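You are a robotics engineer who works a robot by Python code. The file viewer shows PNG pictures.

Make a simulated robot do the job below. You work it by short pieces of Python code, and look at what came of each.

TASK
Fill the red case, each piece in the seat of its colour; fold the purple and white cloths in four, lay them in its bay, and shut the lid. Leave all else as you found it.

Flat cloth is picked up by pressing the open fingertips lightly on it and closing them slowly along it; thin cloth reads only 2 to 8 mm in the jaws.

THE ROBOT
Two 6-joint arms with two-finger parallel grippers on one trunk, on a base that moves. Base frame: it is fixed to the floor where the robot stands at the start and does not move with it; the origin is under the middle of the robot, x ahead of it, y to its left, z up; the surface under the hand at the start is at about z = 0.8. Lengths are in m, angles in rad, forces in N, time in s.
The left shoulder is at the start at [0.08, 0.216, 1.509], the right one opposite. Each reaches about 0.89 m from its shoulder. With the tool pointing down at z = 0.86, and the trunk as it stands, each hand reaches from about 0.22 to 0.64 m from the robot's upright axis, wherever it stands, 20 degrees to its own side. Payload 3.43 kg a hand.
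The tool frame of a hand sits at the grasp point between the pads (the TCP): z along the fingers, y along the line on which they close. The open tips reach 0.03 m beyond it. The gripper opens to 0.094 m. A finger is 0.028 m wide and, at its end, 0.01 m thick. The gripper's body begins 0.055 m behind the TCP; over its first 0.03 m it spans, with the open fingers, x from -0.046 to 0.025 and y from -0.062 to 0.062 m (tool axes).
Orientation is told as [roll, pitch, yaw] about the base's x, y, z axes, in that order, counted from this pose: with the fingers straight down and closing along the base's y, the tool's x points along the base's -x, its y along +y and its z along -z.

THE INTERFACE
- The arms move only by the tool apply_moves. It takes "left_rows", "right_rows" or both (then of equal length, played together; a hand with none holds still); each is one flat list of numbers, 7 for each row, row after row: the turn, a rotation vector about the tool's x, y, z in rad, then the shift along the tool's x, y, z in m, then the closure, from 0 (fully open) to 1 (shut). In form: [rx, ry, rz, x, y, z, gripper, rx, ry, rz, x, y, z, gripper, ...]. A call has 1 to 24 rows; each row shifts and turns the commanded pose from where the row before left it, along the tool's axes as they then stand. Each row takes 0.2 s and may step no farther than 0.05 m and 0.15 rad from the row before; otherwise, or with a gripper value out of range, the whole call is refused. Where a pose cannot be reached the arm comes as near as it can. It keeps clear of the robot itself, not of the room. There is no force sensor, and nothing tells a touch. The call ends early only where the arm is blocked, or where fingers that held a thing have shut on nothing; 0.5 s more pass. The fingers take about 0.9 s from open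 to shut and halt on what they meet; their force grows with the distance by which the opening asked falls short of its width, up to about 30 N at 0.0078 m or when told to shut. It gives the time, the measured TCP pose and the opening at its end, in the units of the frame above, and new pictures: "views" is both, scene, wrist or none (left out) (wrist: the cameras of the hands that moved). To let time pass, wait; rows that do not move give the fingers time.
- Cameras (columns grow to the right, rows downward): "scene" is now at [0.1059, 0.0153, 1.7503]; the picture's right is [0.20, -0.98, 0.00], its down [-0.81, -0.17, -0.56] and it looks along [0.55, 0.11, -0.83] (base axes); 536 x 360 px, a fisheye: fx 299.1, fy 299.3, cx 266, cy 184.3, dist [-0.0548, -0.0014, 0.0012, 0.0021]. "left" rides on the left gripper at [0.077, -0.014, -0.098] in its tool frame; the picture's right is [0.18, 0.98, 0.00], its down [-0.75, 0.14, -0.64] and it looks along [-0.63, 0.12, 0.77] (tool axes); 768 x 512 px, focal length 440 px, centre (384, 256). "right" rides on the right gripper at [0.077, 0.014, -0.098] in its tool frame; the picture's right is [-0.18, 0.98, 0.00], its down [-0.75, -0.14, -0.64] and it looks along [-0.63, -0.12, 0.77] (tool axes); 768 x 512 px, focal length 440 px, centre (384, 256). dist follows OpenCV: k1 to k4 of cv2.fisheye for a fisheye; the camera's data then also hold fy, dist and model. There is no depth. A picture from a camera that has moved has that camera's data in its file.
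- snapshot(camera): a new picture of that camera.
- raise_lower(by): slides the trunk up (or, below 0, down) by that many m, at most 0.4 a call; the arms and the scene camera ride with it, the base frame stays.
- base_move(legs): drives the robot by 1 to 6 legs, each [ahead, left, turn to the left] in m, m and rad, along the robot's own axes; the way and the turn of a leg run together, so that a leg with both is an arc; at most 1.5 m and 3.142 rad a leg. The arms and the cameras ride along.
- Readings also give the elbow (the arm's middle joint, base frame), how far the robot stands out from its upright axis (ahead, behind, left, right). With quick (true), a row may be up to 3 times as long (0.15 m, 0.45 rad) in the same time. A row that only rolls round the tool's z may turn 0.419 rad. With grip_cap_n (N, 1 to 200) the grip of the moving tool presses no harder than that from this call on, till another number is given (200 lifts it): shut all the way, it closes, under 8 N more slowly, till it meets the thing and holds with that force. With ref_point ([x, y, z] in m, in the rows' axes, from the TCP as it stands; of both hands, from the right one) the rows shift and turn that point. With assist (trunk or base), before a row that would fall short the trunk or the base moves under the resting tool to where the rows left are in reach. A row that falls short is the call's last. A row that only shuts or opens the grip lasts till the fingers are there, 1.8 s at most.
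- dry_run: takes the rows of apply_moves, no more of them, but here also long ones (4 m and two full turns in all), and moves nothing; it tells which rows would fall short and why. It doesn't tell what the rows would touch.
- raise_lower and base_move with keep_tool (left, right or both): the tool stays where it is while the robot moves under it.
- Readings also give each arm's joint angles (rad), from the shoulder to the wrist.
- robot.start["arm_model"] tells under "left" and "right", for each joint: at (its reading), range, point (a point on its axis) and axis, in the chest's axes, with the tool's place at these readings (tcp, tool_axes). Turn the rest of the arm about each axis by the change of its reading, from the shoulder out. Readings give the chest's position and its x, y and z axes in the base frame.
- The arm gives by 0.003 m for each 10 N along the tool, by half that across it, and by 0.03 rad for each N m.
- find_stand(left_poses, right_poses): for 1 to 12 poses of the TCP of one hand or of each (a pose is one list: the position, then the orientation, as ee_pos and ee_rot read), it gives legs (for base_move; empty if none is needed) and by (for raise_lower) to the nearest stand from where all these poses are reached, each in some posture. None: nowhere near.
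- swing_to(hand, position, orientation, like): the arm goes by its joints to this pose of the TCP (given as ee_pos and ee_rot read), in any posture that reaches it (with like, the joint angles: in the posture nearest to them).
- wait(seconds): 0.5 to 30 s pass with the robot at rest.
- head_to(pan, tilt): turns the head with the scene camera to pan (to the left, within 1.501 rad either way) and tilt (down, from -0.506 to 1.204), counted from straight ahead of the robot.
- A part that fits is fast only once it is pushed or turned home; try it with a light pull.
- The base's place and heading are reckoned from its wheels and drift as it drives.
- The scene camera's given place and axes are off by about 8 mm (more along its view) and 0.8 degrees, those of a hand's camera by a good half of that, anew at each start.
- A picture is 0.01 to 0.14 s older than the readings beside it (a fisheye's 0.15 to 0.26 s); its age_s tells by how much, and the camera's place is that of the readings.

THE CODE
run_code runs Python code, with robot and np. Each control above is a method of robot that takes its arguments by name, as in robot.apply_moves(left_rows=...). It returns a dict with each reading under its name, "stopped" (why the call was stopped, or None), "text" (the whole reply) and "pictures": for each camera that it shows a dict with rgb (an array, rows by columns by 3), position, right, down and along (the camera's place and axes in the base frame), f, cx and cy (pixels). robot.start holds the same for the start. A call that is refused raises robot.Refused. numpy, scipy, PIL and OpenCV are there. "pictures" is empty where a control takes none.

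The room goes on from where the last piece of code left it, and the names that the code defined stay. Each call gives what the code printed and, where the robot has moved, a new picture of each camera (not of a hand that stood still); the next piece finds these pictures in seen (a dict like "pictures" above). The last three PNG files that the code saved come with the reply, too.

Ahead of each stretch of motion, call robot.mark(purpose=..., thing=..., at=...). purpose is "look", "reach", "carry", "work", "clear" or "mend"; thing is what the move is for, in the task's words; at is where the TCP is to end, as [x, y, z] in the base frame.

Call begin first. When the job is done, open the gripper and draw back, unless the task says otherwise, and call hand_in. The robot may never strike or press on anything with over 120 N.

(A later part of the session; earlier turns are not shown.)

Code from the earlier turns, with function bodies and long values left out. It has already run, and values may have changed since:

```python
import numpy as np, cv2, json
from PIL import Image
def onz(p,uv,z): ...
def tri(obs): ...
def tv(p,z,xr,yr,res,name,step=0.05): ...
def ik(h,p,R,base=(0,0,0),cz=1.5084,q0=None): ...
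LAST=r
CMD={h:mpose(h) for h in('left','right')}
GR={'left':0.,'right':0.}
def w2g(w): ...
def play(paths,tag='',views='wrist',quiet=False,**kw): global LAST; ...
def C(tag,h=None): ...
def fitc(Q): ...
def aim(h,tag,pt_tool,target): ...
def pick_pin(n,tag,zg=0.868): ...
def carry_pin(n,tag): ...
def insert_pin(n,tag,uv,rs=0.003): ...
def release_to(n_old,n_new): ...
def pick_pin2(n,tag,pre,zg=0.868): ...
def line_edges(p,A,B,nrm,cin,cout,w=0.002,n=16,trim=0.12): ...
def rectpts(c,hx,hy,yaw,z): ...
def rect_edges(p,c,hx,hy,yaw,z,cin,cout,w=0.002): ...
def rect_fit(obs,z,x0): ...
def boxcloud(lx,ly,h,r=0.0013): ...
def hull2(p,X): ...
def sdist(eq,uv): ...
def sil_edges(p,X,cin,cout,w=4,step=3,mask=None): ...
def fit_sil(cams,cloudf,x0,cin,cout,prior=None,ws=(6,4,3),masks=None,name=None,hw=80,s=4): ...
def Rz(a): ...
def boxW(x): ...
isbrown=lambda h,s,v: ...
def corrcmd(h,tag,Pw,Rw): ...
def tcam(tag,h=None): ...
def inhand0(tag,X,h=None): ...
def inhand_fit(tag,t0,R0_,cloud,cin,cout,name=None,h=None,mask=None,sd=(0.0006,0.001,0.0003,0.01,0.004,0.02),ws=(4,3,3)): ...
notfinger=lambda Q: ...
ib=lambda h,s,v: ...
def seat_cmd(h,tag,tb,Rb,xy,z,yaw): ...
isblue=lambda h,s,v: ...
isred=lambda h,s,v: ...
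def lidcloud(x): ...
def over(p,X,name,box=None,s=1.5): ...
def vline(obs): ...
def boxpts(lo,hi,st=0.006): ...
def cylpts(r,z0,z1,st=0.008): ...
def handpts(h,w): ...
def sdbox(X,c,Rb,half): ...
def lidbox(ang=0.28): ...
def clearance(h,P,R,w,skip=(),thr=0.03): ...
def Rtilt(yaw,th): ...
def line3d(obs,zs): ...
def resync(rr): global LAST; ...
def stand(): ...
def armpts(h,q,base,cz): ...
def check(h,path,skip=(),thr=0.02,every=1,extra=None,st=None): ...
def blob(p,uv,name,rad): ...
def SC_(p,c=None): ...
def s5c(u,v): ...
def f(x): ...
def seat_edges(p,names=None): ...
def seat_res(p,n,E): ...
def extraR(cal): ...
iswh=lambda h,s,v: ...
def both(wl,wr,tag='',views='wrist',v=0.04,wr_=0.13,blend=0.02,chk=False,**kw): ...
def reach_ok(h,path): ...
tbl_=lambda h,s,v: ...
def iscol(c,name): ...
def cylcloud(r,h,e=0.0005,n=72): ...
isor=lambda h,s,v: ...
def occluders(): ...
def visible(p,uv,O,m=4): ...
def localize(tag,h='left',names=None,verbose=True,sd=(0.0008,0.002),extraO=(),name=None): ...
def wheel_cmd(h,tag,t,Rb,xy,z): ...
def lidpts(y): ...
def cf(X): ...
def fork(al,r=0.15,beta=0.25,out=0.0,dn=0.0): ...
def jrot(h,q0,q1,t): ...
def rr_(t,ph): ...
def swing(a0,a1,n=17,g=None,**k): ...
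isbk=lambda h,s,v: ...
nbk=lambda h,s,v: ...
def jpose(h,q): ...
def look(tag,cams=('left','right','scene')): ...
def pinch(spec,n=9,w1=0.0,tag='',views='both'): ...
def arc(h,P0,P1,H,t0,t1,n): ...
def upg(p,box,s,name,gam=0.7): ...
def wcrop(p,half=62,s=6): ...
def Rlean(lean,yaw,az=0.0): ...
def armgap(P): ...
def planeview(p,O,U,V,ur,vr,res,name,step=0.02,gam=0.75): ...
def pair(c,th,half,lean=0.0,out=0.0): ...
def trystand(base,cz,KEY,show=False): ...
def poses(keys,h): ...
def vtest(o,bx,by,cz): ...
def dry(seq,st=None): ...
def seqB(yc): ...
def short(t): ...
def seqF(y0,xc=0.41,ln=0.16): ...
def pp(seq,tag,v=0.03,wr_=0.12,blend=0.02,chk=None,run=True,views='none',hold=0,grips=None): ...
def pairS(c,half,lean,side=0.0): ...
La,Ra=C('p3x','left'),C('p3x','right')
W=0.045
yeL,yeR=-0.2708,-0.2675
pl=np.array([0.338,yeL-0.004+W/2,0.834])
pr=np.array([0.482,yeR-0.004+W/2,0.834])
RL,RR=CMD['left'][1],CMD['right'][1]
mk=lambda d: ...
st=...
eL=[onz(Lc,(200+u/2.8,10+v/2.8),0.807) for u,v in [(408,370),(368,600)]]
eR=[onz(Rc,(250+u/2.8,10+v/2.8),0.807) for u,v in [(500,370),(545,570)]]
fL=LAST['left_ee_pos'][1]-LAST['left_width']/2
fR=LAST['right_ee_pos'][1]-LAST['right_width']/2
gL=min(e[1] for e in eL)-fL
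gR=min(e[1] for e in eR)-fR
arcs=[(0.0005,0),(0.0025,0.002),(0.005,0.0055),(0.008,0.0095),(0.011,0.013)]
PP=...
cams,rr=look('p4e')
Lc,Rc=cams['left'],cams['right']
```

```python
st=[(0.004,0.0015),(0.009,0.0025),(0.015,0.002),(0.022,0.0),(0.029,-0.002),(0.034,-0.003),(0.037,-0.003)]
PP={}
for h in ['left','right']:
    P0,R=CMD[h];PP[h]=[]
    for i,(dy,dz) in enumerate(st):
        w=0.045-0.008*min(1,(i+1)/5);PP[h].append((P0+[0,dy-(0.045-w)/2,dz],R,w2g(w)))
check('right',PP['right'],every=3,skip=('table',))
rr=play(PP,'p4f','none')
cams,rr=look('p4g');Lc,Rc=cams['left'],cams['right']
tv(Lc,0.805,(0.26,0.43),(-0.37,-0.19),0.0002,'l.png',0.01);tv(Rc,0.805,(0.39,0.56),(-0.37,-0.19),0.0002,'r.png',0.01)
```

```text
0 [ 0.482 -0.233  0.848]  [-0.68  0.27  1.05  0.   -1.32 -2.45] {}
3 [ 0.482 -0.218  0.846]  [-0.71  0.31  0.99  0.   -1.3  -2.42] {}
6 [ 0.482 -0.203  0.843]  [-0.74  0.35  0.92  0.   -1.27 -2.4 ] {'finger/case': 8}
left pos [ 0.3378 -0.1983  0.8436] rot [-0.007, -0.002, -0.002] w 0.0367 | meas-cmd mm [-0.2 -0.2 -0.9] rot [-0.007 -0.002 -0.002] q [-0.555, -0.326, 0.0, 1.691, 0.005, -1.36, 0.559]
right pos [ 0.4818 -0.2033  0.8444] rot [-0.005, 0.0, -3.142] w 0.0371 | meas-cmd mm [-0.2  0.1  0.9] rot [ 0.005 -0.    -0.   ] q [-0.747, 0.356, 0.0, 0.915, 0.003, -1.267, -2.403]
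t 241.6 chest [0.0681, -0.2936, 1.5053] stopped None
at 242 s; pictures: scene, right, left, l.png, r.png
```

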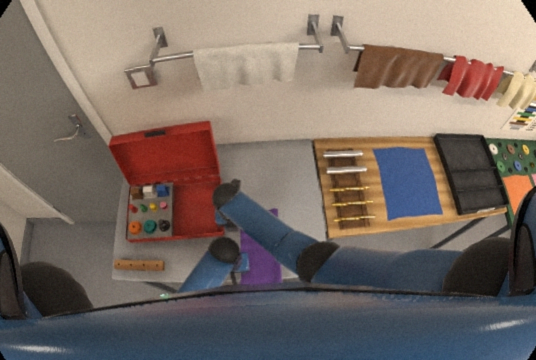

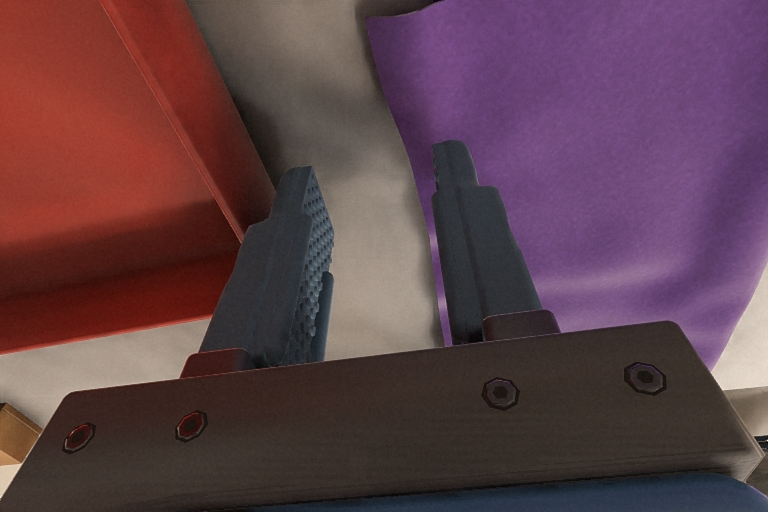

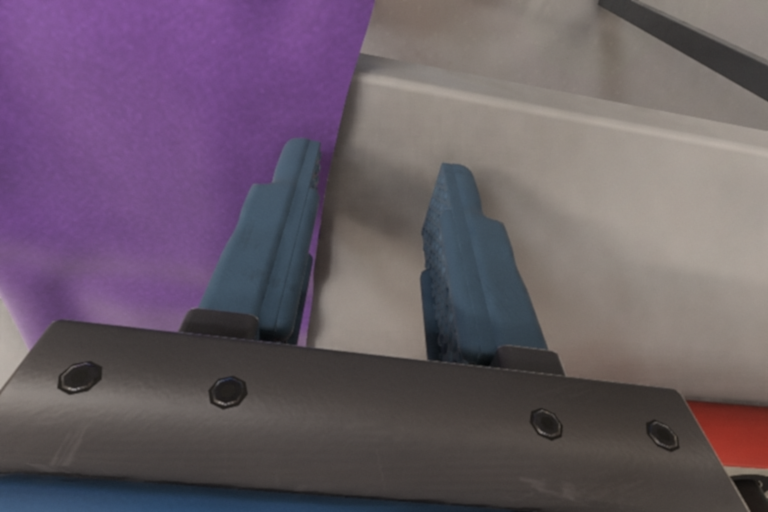

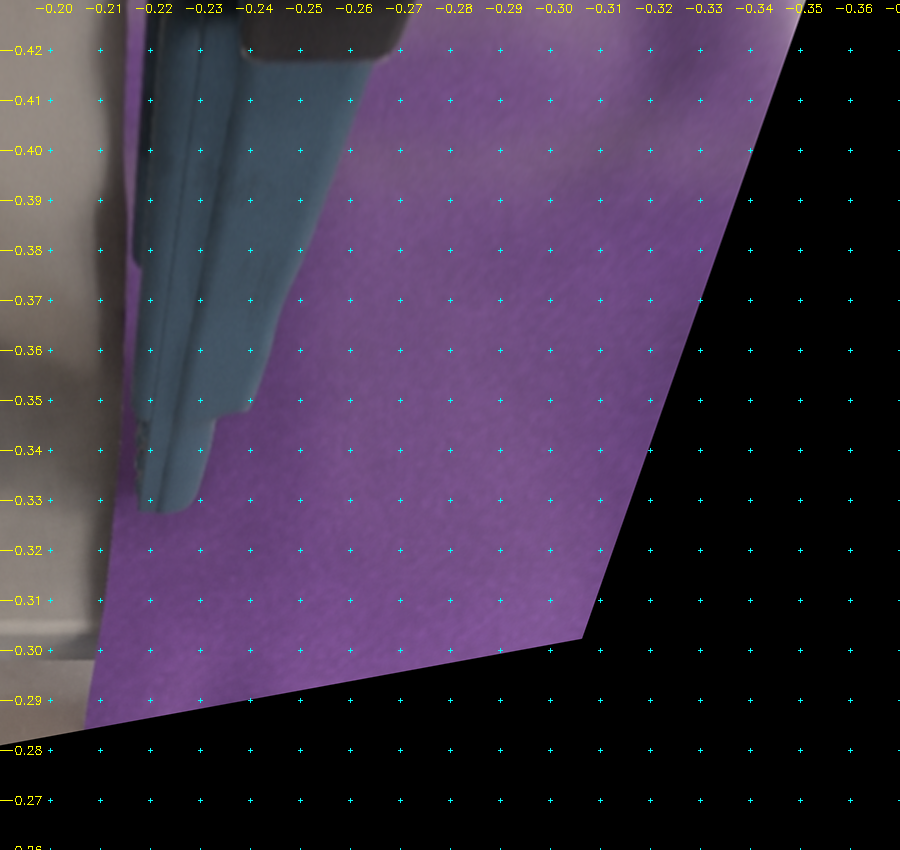

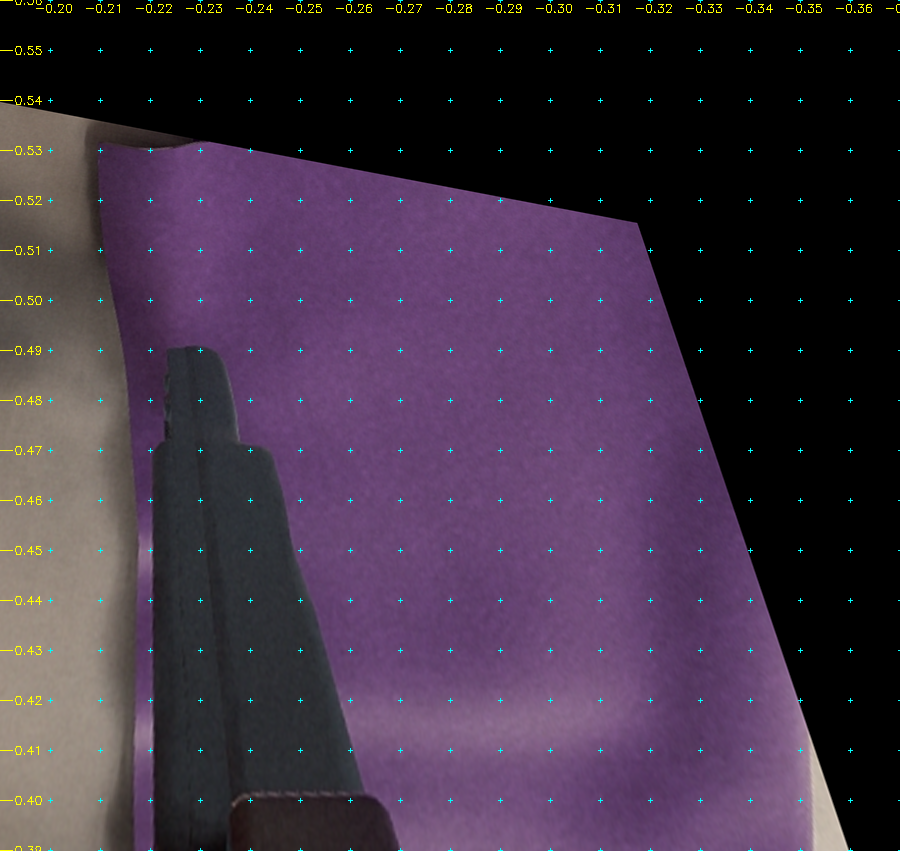

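```python
def clampose(tip,yc,half,lean,W,out=0.16,th=0.0):
    """pair of hands whose LOWER finger's inner tip edge is at tip=(x,z)"""
    o=pair((0,0,0),0,half,lean,out);r={}
    for h in o:
        R=o[h][1];n=R[:,1]*np.sign(R[2,1])
        P=np.array([tip[0],yc,tip[1]])+o[h][0]-0.03*R[:,2]+n*W/2
        r[h]=(P,R,w2g(W))
    return r
def seqB(yc,ln=0.8,half=0.047):
    return [clampose((0.27,0.86),yc,half,ln,0.06),clampose((0.286,0.780),yc,half,ln,0.06),clampose((0.301,0.805),yc,half,ln,0.005),clampose((0.36,0.95),yc,half,0.7,0.005),clampose((0.44,1.09),yc,half,0.6,0.005),
            clampose((0.475,1.09),-0.07,half,0.6,0.005),clampose((0.475,1.05),-0.07,half,0.6,0.005),clampose((0.625,0.91),-0.062,half,0.55,0.005),clampose((0.51,0.82),-0.068,half,0.6,0.005),clampose((0.50,0.82),-0.068,half,0.6,0.03)]
K1={'left':(np.array([0.40,-0.2,0.93]),Rlean(0,-np.pi/2)),'right':(np.array([0.44,-0.36,0.93]),Rlean(0,np.pi/2))}
for st in [(-0.05,-0.21,1.505),(-0.06,-0.21,1.505),(-0.06,-0.21,1.46),(-0.07,-0.19,1.44),(-0.08,-0.2,1.42)]:
    d=np.array([st[0]-0.068,st[1]+0.294,st[2]-1.505]);K={h:(K1[h][0]+d,K1[h][1]) for h in K1}
    print(st,short(dry([K]+seqB(-0.283),st)))
```

```text
(-0.05, -0.21, 1.505) left hand would fall short: row 2, 3 (row 2: the arm would meet the robot's body; short by 0.009 m and 0.052 rad
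(-0.06, -0.21, 1.505) every row is in reach
(-0.06, -0.21, 1.46) every row is in reach
(-0.07, -0.19, 1.44) every row is in reach
(-0.08, -0.2, 1.42) every row is in reach
at 242 s; pictures: scene
```

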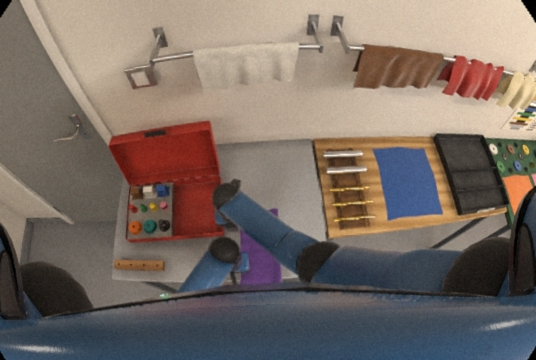

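```python
S2=(-0.065,-0.205)
for cz in [1.505,1.46]:
    q={'left':np.array([-0.9,-0.2,0,1.4,-0.7,-0.8,-0.1]),'right':np.array([-0.5,-0.2,0,1.4,-0.4,-0.7,-0.6])};out=[]
    for o in seqB(-0.283):
        for h in o: q[h],e=ik(h,o[h][0],o[h][1],(S2[0],S2[1],0.007),cz,q[h])
        out.append([np.round(q[h][[3,4,5]],2).tolist() for h in q])
    print(cz);[print('  ',x) for x in out]
d=np.array([0.068-S2[0],-0.294-S2[1],0.0])
pre=clampose((0.262,0.875),-0.283,0.052,0.8,0.06)
tgt={h:(pre[h][0]+d,pre[h][1]) for h in pre};print({h:np.round(tgt[h][0],3) for h in tgt})
o1={'left':(CMD['left'][0]+[0,-0.004,0.035],Rlean(0,-0.15)),'right':(CMD['right'][0]+[0,-0.012,0.035],Rlean(0,np.pi-0.15))}
o2={'left':(np.array([0.37,-0.235,0.90]),Rlean(0.25,-0.85)),'right':(np.array([0.46,-0.35,0.90]),Rlean(0.25,np.pi-0.85))}
P=pp([o1,o2,tgt],'p5a',v=0.035,wr_=0.14,chk=3,run=False,grips=[None,None,w2g(0.06)])
```

```text
1.505
   [[1.64, -0.77, -0.92], [1.82, -0.38, -0.47]]
   [[1.25, -0.94, -0.7], [1.45, -0.54, -0.25]]
   [[1.29, -0.93, -0.72], [1.48, -0.55, -0.27]]
   [[1.83, -0.42, -1.05], [2.01, -0.01, -0.88]]
   [[2.02, -0.19, -1.53], [2.21, 0.06, -1.53]]
   [[2.11, 0.17, -1.54], [1.81, -0.23, -1.49]]
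   [[2.03, 0.17, -1.41], [1.73, -0.23, -1.38]]
   [[1.0, 0.22, -0.89], [0.22, -0.23, -0.52]]
   [[1.13, 0.27, -0.67], [0.03, -0.87, -0.28]]
   [[1.16, 0.27, -0.69], [0.03, -0.85, -0.28]]
1.46
   [[1.81, -0.7, -1.02], [1.99, -0.31, -0.59]]
   [[1.47, -0.81, -0.8], [1.66, -0.36, -0.38]]
   [[1.5, -0.81, -0.82], [1.68, -0.37, -0.39]]
   [[1.97, -0.39, -1.18], [2.16, -0.01, -1.02]]
   [[2.1, -0.19, -1.67], [2.3, 0.06, -1.69]]
   [[2.2, 0.17, -1.69], [1.89, -0.23, -1.62]]
   [[2.12, 0.17, -1.55], [1.82, -0.23, -1.5]]
   [[1.19, 0.2, -1.05], [0.73, -0.15, -0.85]]
   [[1.34, 0.23, -0.82], [0.97, -0.3, -0.74]]
   [[1.37, 0.23, -0.85], [1.01, -0.29, -0.77]]
{'left': array([ 0.395, -0.315,  0.917]), 'right': array([ 0.395, -0.429,  0.917])}
left
0 [ 0.338 -0.2    0.862]  [-0.58 -0.33  1.75  0.   -1.42  0.5 ] {}
3 [ 0.352 -0.217  0.889]  [-0.67 -0.33  1.83 -0.09 -1.43  0.22] {}
6 [ 0.369 -0.235  0.9  ]  [-0.75 -0.33  1.85 -0.17 -1.34 -0.08] {}
9 [ 0.38  -0.268  0.907]  [-0.95 -0.33  1.82 -0.41 -1.2  -0.13] {}
12 [ 0.391 -0.303  0.914]  [-1.08 -0.32  1.74 -0.66 -1.03 -0.2 ] {}
14 [ 0.395 -0.315  0.917]  [-1.11 -0.31  1.71 -0.75 -0.96 -0.23] {}
right
0 [ 0.482 -0.209  0.861]  [-0.73  0.31  1.04  0.   -1.35 -2.33] {'finger/case': 17}
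3 [ 0.472 -0.275  0.888]  [-0.64  0.07  1.44 -0.05 -1.41 -2.03] {}
6 [ 0.46  -0.346  0.9  ]  [-0.55 -0.13  1.68 -0.13 -1.34 -1.73] {}
9 [ 0.433 -0.383  0.907]  [-0.48 -0.37  1.85 -0.13 -1.02 -1.5 ] {}
12 [ 0.405 -0.416  0.914]  [-0.44 -0.56  1.9  -0.22 -0.63 -1.17] {}
14 [ 0.395 -0.429  0.917]  [-0.43 -0.62  1.89 -0.34 -0.49 -0.96] {}
[13, 16, 21, 28, 35, 42, 46, 46, 43, 40, 38, 38, 38, 39, 40]
15 rows: left hand would fall short: row 14, 15 (row 14: the arm would meet the robot's body; short by 0.003 m and 0.035 rad
at 242 s; pictures: scene
```

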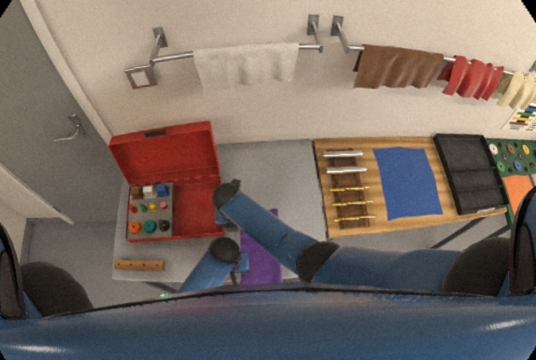

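```python
S2=(-0.07,-0.205)
d=np.array([0.068-S2[0],-0.294-S2[1],0.05])
pre=clampose((0.275,0.865),-0.281,0.054,0.75,0.06)
tgt={h:(pre[h][0]+d,pre[h][1]) for h in pre}
o2={'left':(np.array([0.375,-0.235,0.92]),Rlean(0.25,-0.85)),'right':(np.array([0.465,-0.35,0.92]),Rlean(0.25,np.pi-0.85))}
robot.mark(purpose='reach',thing='overhanging end of the purple cloth',at=[0.285,-0.236,0.83])
rr=pp([o1,o2,tgt],'p5a',v=0.035,wr_=0.14,grips=[None,None,w2g(0.06)])
if isinstance(rr,dict) and 'text' in rr:
    (x0,y0,th),c0=stand();dd=Rz(-th)@np.array([S2[0]-x0,S2[1]-y0,0])
    rr=robot.base_move(legs=[[float(dd[0]),float(dd[1]),0.0]]);resync(rr);print(rr['stopped'],stand())
    rr=robot.raise_lower(by=-0.05);resync(rr);print(rr['stopped'],stand())
    cams,rr=look('p5b');Lc,Rc=cams['left'],cams['right'];print(CMD['left'][0],CMD['right'][0])
    tv(cams['scene'],0.803,(0.24,0.70),(-0.52,0.06),0.0006,'s.png',0.05)
```

```text
15 rows: every row is in reach
left pos [ 0.4149 -0.3105  0.9574] rot [0.756, -0.124, -1.679] w 0.059 | meas-cmd mm [0.1 0.7 0.3] rot [-0.007  0.001  0.001] q [-0.993, -0.325, 0.0, 1.873, -0.592, -1.026, -0.454]
right pos [ 0.4149 -0.4283  0.958 ] rot [-0.757, -0.122, 1.684] w 0.059 | meas-cmd mm [0.1 0.5 0.9] rot [ 0.005 -0.     0.004] q [-0.358, -0.592, 0.0, 2.032, -0.12, -0.684, -1.222]
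t 245.2 chest [0.0682, -0.2938, 1.5053] stopped None
None ((-0.0718, -0.2007, np.float64(0.010700661664877998)), 1.5053)
None ((-0.0704, -0.2017, np.float64(0.010700661664877998)), 1.4558)
[ 0.2764 -0.2195  0.9078] [ 0.2763 -0.3377  0.9085]
at 249 s; pictures: scene, right, left, s.png
```

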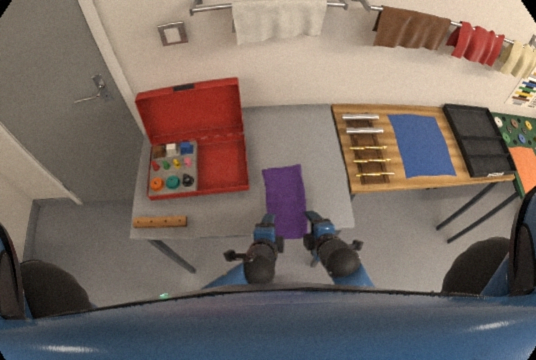

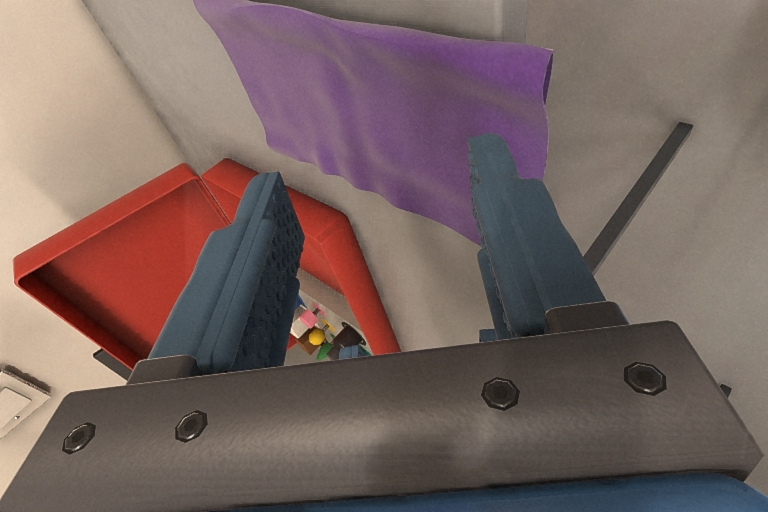

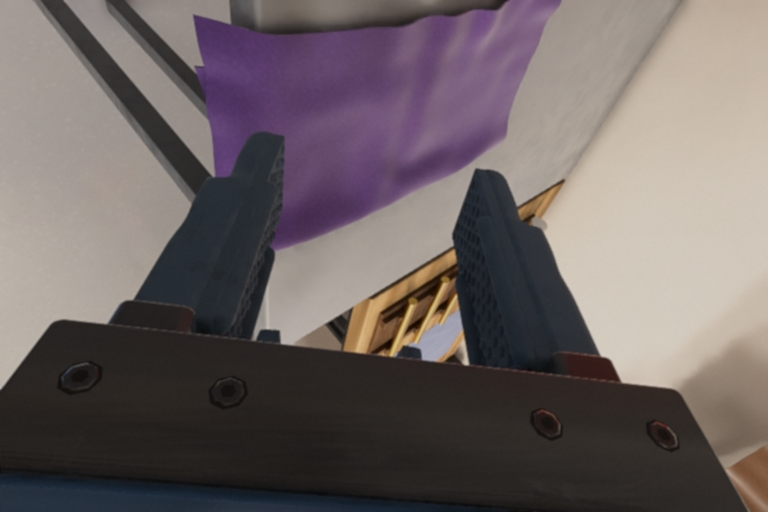

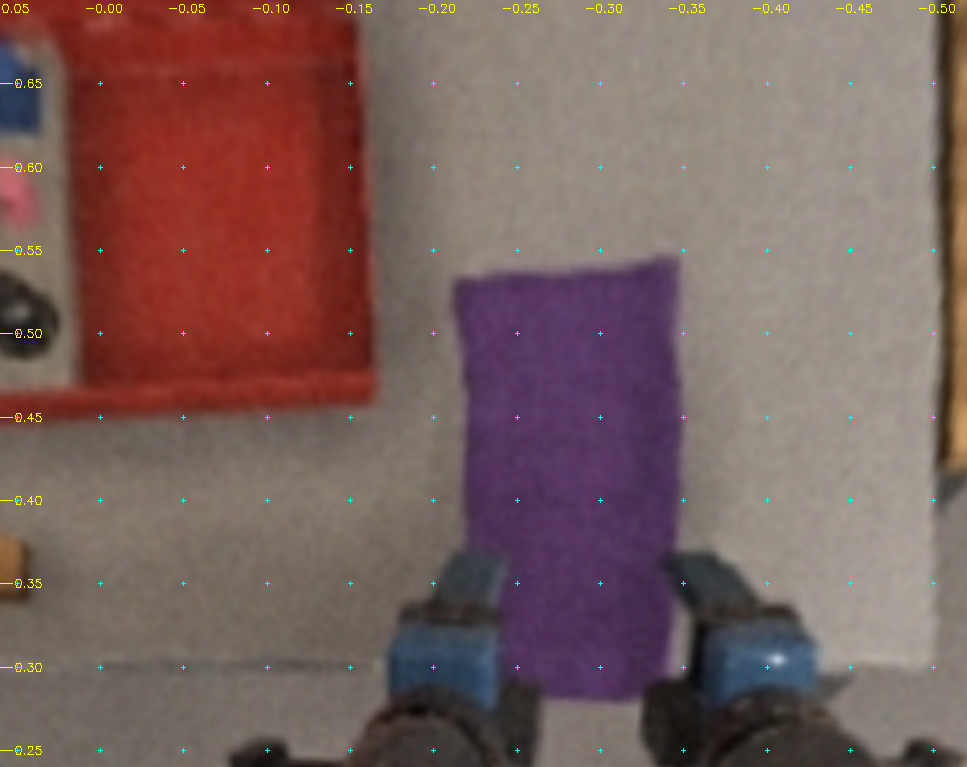

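```python
print(Lc['position'],Rc['position'])
upg(Lc,(170,0,330,200),5,'l.png',0.8);upg(Rc,(440,0,600,200),5,'r.png',0.8)
tv(Lc,0.80,(0.26,0.36),(-0.36,-0.19),0.0002,'l2.png',0.01);tv(Rc,0.80,(0.26,0.36),(-0.38,-0.21),0.0002,'r2.png',0.01)
a=[Image.open(n) for n in ['l2.png','r2.png']];im=Image.new('RGB',(a[0].width,a[0].height*2));im.paste(a[0],(0,0));im.paste(a[1],(0,a[0].height));im.save('t.png')
import os;os.remove('l2.png');os.remove('r2.png')
Image.open('l.png').save('l.png');Image.open('r.png').save('r.png')
```

```text
[ 0.2119 -0.1269  0.96  ] [ 0.2078 -0.43    0.9578]
at 249 s; pictures: t.png, l.png, r.png
```

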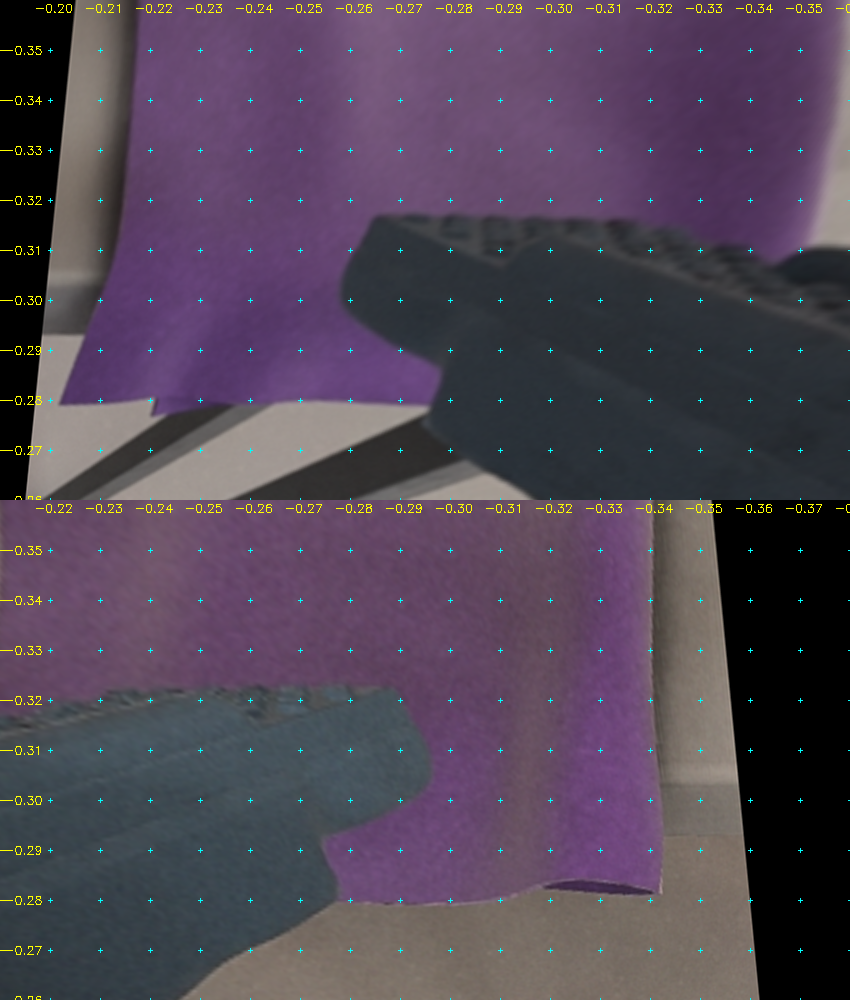

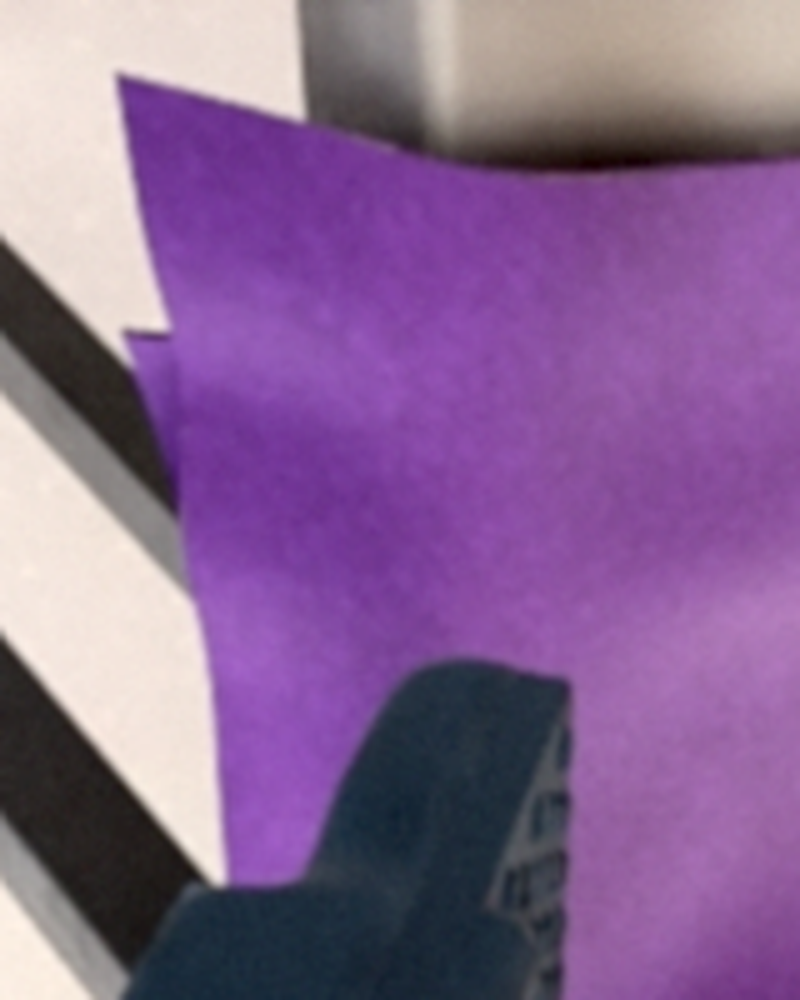

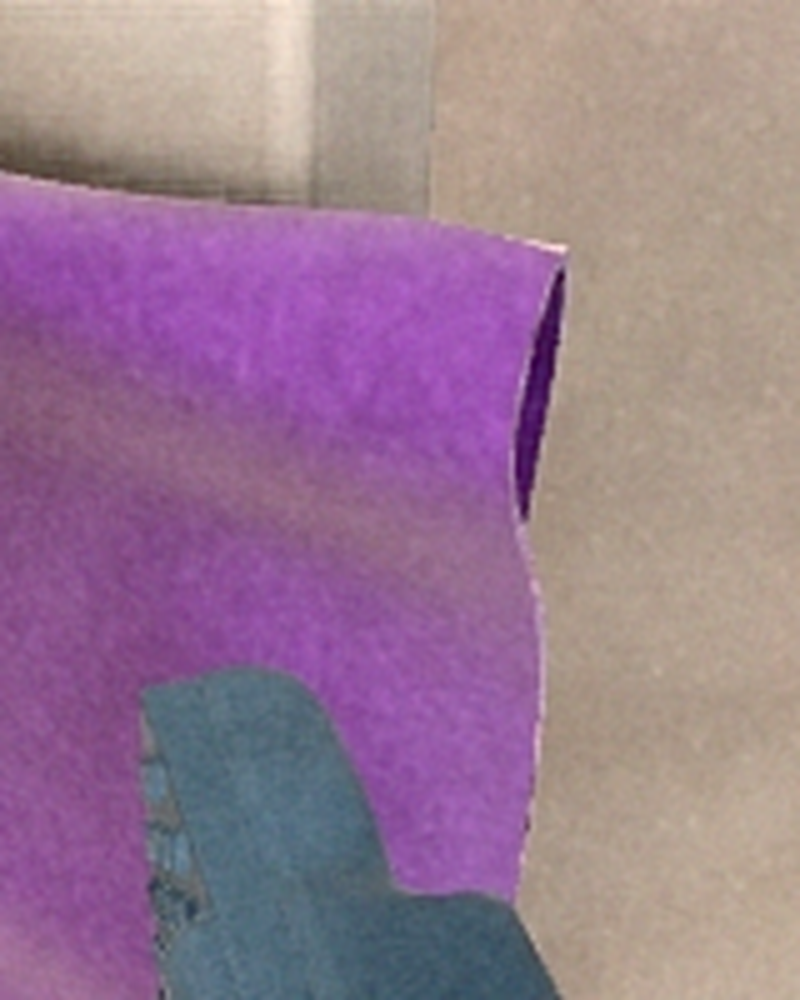

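```python
yc,hf,LN=-0.2815,0.0475,0.78
seq=[clampose((0.258,0.805),yc,hf+0.001,LN,0.074),clampose((0.272,0.776),yc,hf,LN,0.076),clampose((0.292,0.773),yc,hf,LN,0.07)]
print(short(dry(seq+[clampose((0.300,0.79),yc,hf,LN,0.045),clampose((0.300,0.805),yc,hf,LN,0.005)])))
P=pp(seq,'p5c',v=0.016,blend=0.006,chk=2,grips=[o['left'][2] for o in seq],run=False)
```

```text
every row is in reach
left
0 [ 0.275 -0.221  0.9  ]  [-1.01 -0.31  1.84 -0.6  -1.   -0.44] {}
2 [ 0.268 -0.225  0.873]  [-1.05 -0.3   1.73 -0.68 -0.95 -0.33] {}
4 [ 0.267 -0.228  0.846]  [-1.07 -0.27  1.62 -0.74 -0.9  -0.23] {}
6 [ 0.281 -0.229  0.823]  [-1.02 -0.22  1.5  -0.76 -0.82 -0.22] {}
8 [ 0.296 -0.229  0.819]  [-0.97 -0.2   1.46 -0.75 -0.78 -0.25] {'finger/table': 12}
right
0 [ 0.275 -0.337  0.901]  [-0.34 -0.6   2.01 -0.14 -0.65 -1.2 ] {}
2 [ 0.268 -0.336  0.873]  [-0.38 -0.59  1.91 -0.22 -0.55 -1.1 ] {}
4 [ 0.267 -0.335  0.846]  [-0.4  -0.57  1.8  -0.3  -0.47 -1.01] {}
6 [ 0.281 -0.334  0.823]  [-0.36 -0.51  1.69 -0.27 -0.41 -1.06] {}
8 [ 0.296 -0.334  0.819]  [-0.33 -0.47  1.65 -0.2  -0.41 -1.14] {'finger/table': 12}
[44, 41, 38, 35, 33, 32, 31, 31, 31]
9 rows: every row is in reach
at 249 s; pictures: scene
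```

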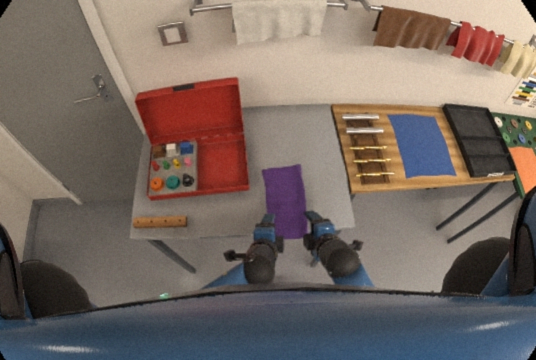

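```python
rr=play(P,'p5c','none')
cams,rr=look('p5d');Lc,Rc=cams['left'],cams['right']
```

```text
left pos [ 0.2965 -0.2294  0.8178] rot [0.784, -0.115, -1.684] w 0.0716 | meas-cmd mm [ 0.4 -0.2 -0.9] rot [-0.001  0.003 -0.   ] q [-0.963, -0.208, 0.0, 1.471, -0.754, -0.782, -0.243]
right pos [ 0.2962 -0.3337  0.8177] rot [-0.789, -0.115, 1.684] w 0.0691 | meas-cmd mm [ 0.1  0.1 -1. ] rot [ 0.002 -0.002 -0.   ] q [-0.353, -0.456, 0.0, 1.644, -0.209, -0.403, -1.136]
t 251.2 chest [-0.0698, -0.202, 1.4557] stopped None
at 251 s; pictures: scene, right, left
```

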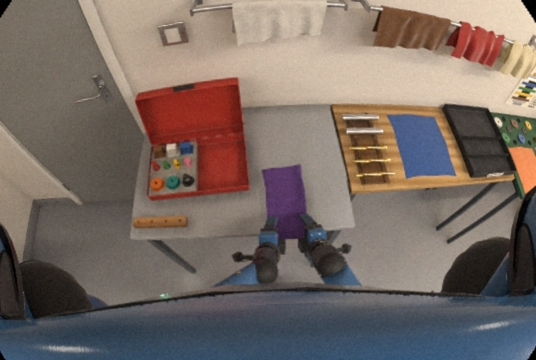

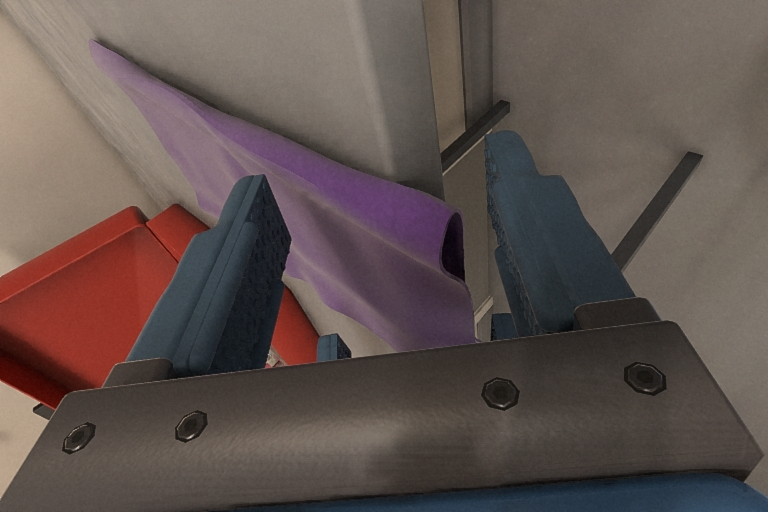

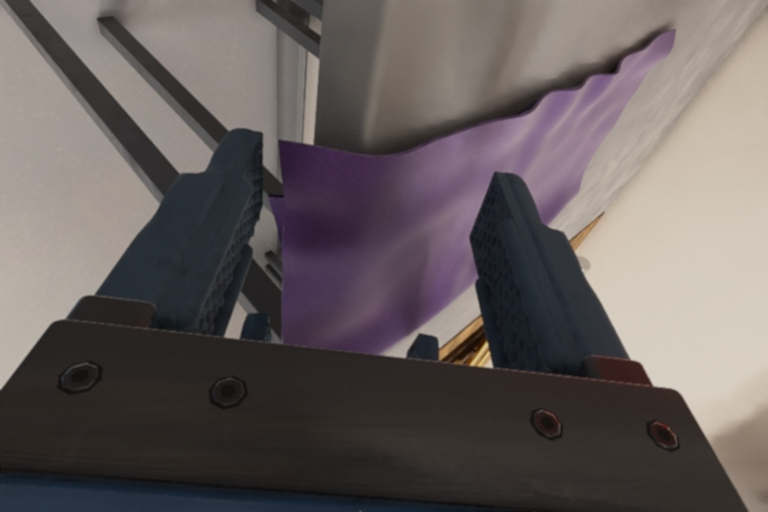

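```python
La,Ra=C('p5b','left'),C('p5b','right')
print(tri([(La,(194,14.5)),(Lc,(278,139.5))]),tri([(La,(194.5,66)),(Lc,(268,195))]),tri([(Ra,(553,49)),(Rc,(457,211))]))
# table face: lower edge of the top plate as a line seen from two places
for cam,pts in [(Lc,[(319,20),(315,130)]),(Rc,[(425,20),(441,170)])]:
    print([np.round(onz(cam,u,z),4) for u in pts for z in [0.78,0.775]])
print([np.round(onz(La,u,z),4) for u in [(230.5,5)] for z in [0.78,0.775]],[np.round(onz(Ra,u,z),4) for u in [(526.5,20)] for z in [0.78,0.775]])
upg(Lc,(220,100,440,300),4.5,'l.png',0.7)
```

```text
(array([ 0.2842, -0.2071,  0.7888]), array([0.0001, 0.0001])) (array([ 0.2834, -0.2293,  0.7845]), array([0.0001, 0.0001])) (array([ 0.2806, -0.3427,  0.801 ]), array([0.0002, 0.0002]))
[array([ 0.302 , -0.1839,  0.78  ]), array([ 0.306 , -0.1866,  0.775 ]), array([ 0.3032, -0.2159,  0.78  ]), array([ 0.3073, -0.2204,  0.775 ])]
[array([ 0.3031, -0.3792,  0.78  ]), array([ 0.3077, -0.3765,  0.775 ]), array([ 0.3035, -0.3315,  0.78  ]), array([ 0.3081, -0.326 ,  0.775 ])]
[array([ 0.3038, -0.2094,  0.78  ]), array([ 0.3064, -0.2117,  0.775 ])] [array([ 0.3036, -0.3415,  0.78  ]), array([ 0.3063, -0.339 ,  0.775 ])]
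at 251 s; pictures: l.png
```

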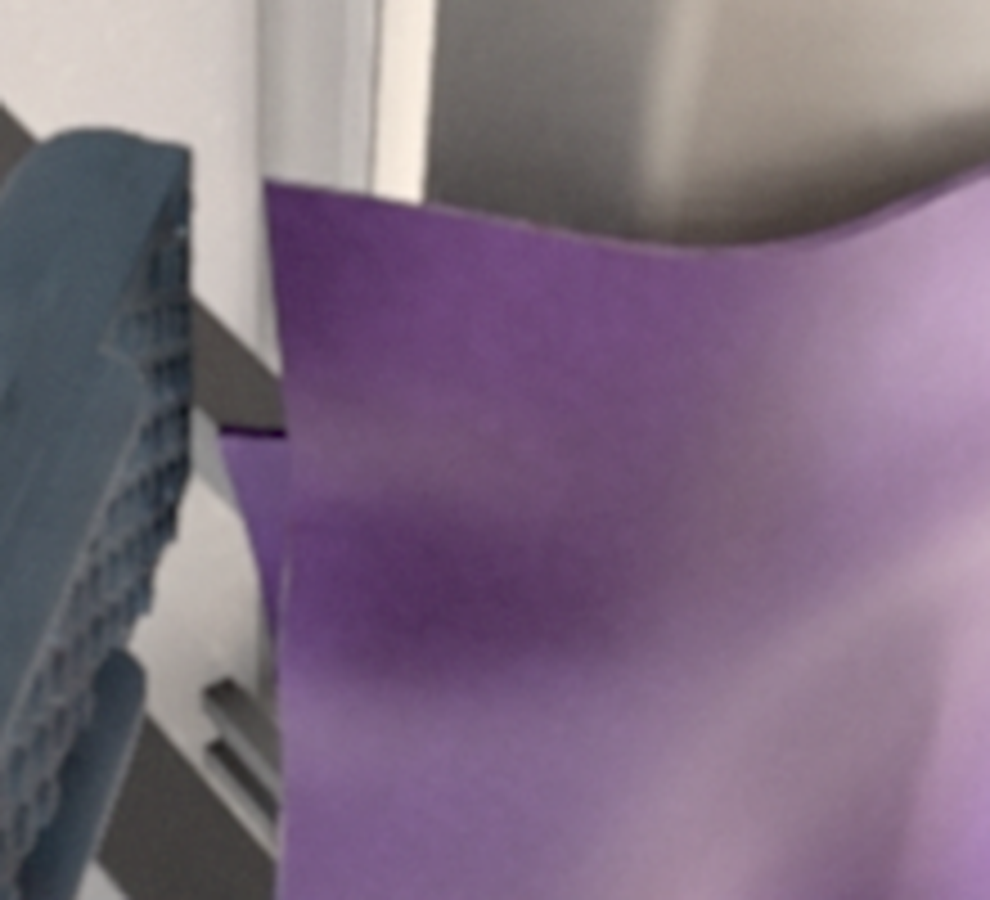

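```python
steps=[(0.2955,0.7695,0.07),(0.2975,0.771,0.068),(0.2955,0.777,0.063),(0.2935,0.785,0.055),(0.294,0.793,0.046),(0.296,0.799,0.037),(0.2985,0.803,0.028),(0.300,0.8055,0.019),(0.300,0.8055,0.011),(0.300,0.8055,0.005)]
seq=[clampose((x,z),yc,hf,LN,w) for x,z,w in steps]
P={h:[o[h] for o in seq] for h in ['left','right']}
for h in P:
    e=P[h][-1];P[h][-1]=(e[0],e[1],1.0);P[h]+=[P[h][-1]]*2
rr=play(P,'p5e','none')
cams,rr=look('p5f');Lc,Rc=cams['left'],cams['right']
upg(Lc,(280,60,520,300),4,'l.png',0.7);upg(Rc,(230,60,470,300),4,'r.png',0.7)
```

```text
left pos [ 0.2812 -0.2294  0.8278] rot [0.782, -0.115, -1.684] w 0.0025 | meas-cmd mm [ 0.3 -0.2 -0.5] rot [-0.001  0.005 -0.001] q [-1.014, -0.241, 0.0, 1.534, -0.752, -0.836, -0.225]
right pos [ 0.2806 -0.3332  0.8278] rot [-0.785, -0.115, 1.684] w 0.0032 | meas-cmd mm [-0.3  0.6 -0.5] rot [0.001 0.002 0.   ] q [-0.391, -0.503, 0.0, 1.707, -0.26, -0.429, -1.063]
t 253.7 chest [-0.0698, -0.2019, 1.4558] stopped None
at 254 s; pictures: scene, right, left, l.png, r.png
```

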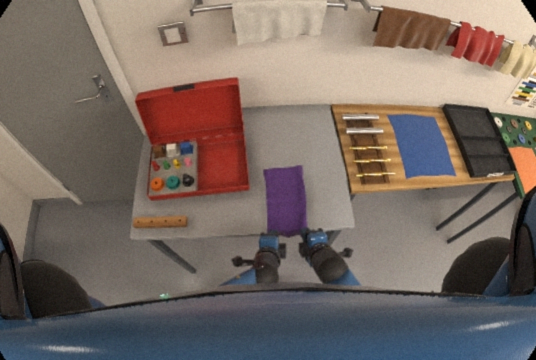

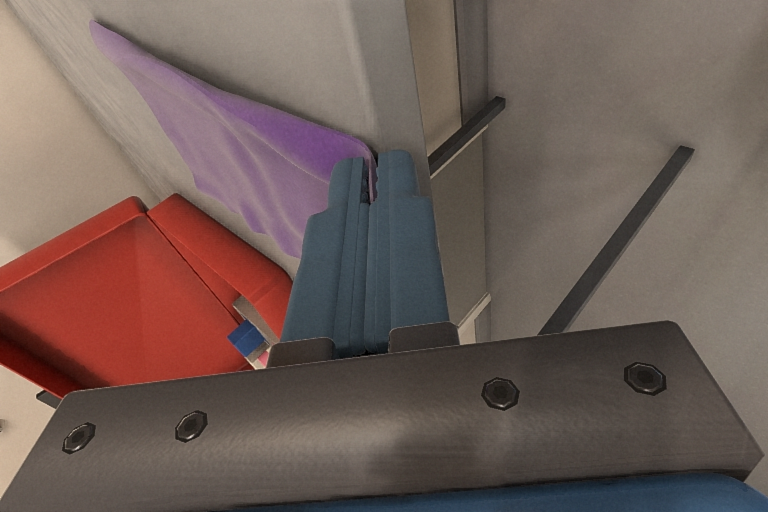

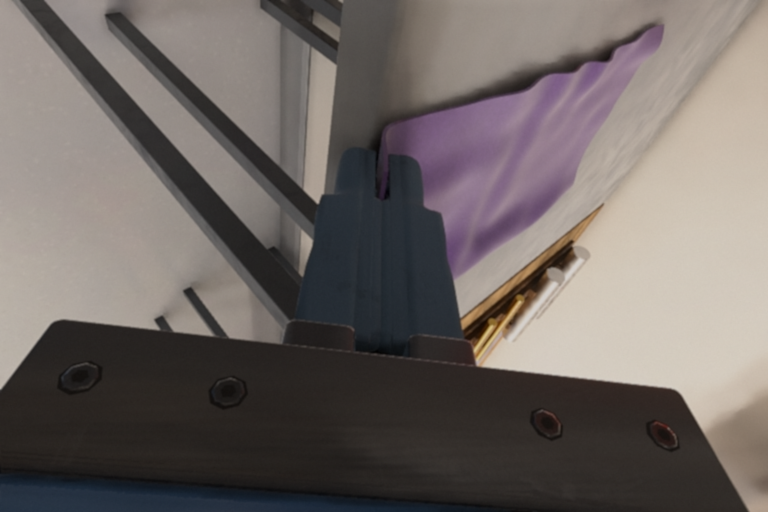

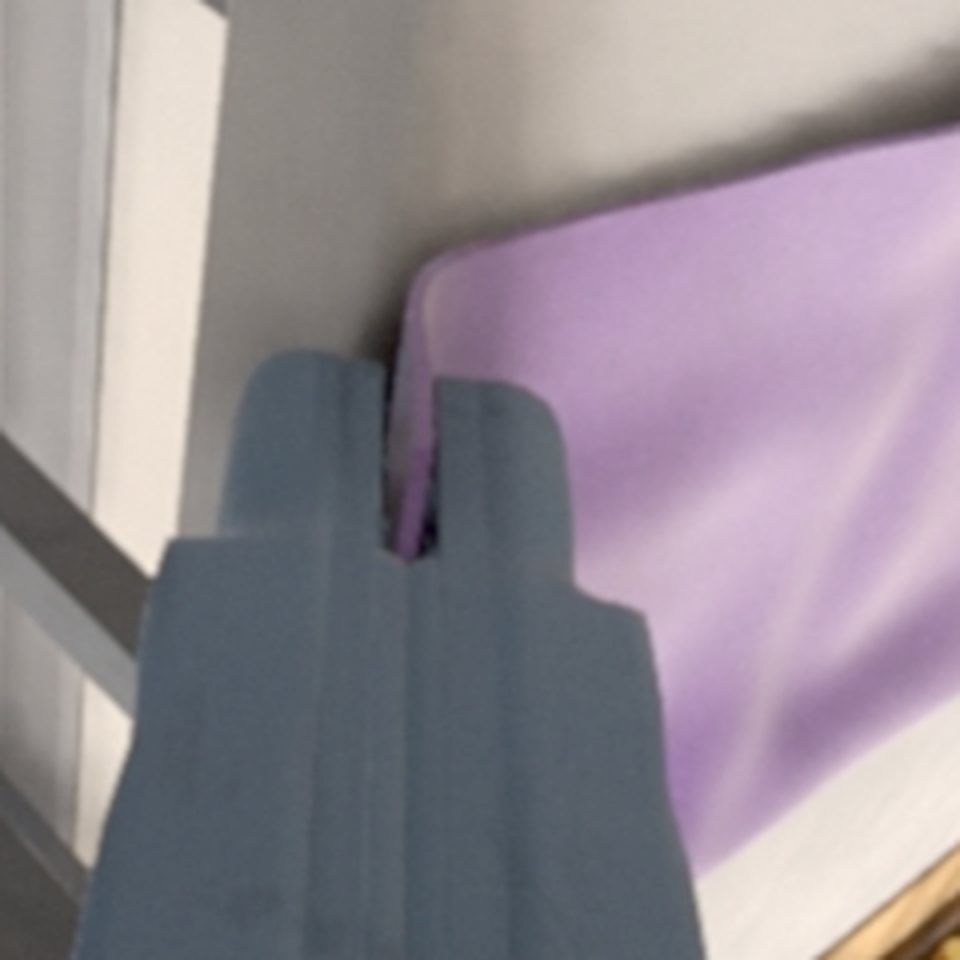

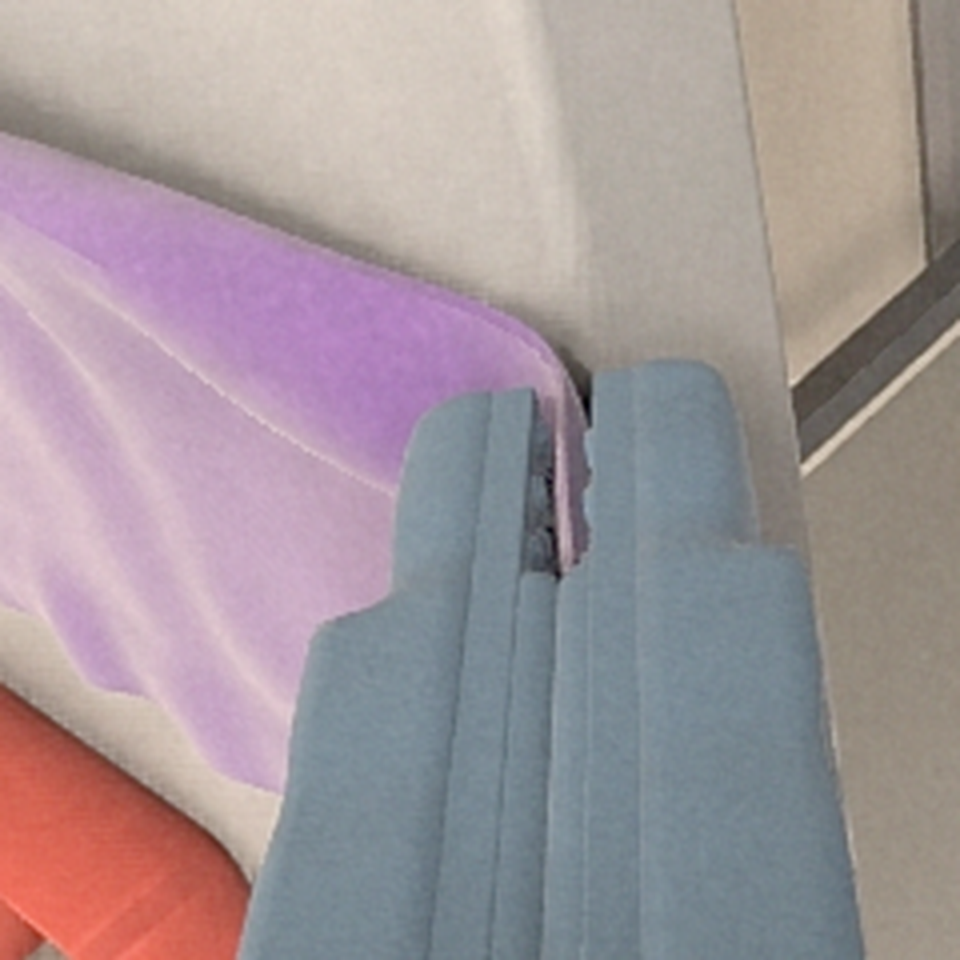

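```python
def tippose(x,y,z,lean,th=0.0,half=0.0475,out=0.16):
    o=clampose((0,0),0,half,lean,0.004,out);Z=Rz(th)
    return {h:(np.array([x,y,z])+Z@o[h][0],Z@o[h][1]) for h in o}
robot.mark(purpose='carry',thing='purple cloth',at=[0.46,-0.02,1.11])
rr=pp([tippose(0.305,yc,0.83,LN),tippose(0.36,yc,0.93,0.74),tippose(0.44,yc+0.005,1.04,0.66),tippose(0.465,yc+0.02,1.095,0.6)],'p5g',v=0.026,chk=8)
cams,rr=look('p5h');Lc,Rc=cams['left'],cams['right']
upg(cams['scene'],(130,70,370,240),6,'s.png',0.8)
```

```text
left
0 [ 0.284 -0.229  0.842]  [-1.02 -0.24  1.58 -0.73 -0.86 -0.28] {'finger/table': 14}
8 [ 0.386 -0.227  1.013]  [-0.71 -0.07  1.99 -0.3  -1.28 -0.94] {}
14 [ 0.45  -0.209  1.121]  [-0.54  0.22  2.06 -0.14 -1.67 -1.15] {}
right
0 [ 0.284 -0.334  0.842]  [-0.36 -0.53  1.77 -0.23 -0.46 -1.1 ] {'finger/table': 14}
8 [ 0.386 -0.331  1.013]  [-0.2  -0.27  2.19  0.02 -1.2  -1.42] {}
14 [ 0.45  -0.314  1.121]  [-0.2   0.1   2.22  0.04 -1.7  -1.39] {}
[31, 31, 31, 31, 31, 31, 31, 31, 31, 31, 31, 31, 31, 31, 31]
15 rows: every row is in reach
left pos [ 0.4502 -0.2094  1.1196] rot [0.606, -0.129, -1.656] w 0.0025 | meas-cmd mm [ 0.3 -0.2 -1. ] rot [ 0.003 -0.     0.006] q [-0.522, 0.204, 0.0, 2.073, -0.152, -1.676, -1.145]
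right pos [ 0.4501 -0.3141  1.1204] rot [-0.606, -0.133, 1.663] w 0.0032 | meas-cmd mm [ 0.2 -0.3 -0.2] rot [0.001 0.    0.001] q [-0.225, 0.112, 0.0, 2.204, 0.04, -1.698, -1.391]
t 257.2 chest [-0.0697, -0.202, 1.4557] stopped None
at 258 s; pictures: scene, right, left, s.png
```

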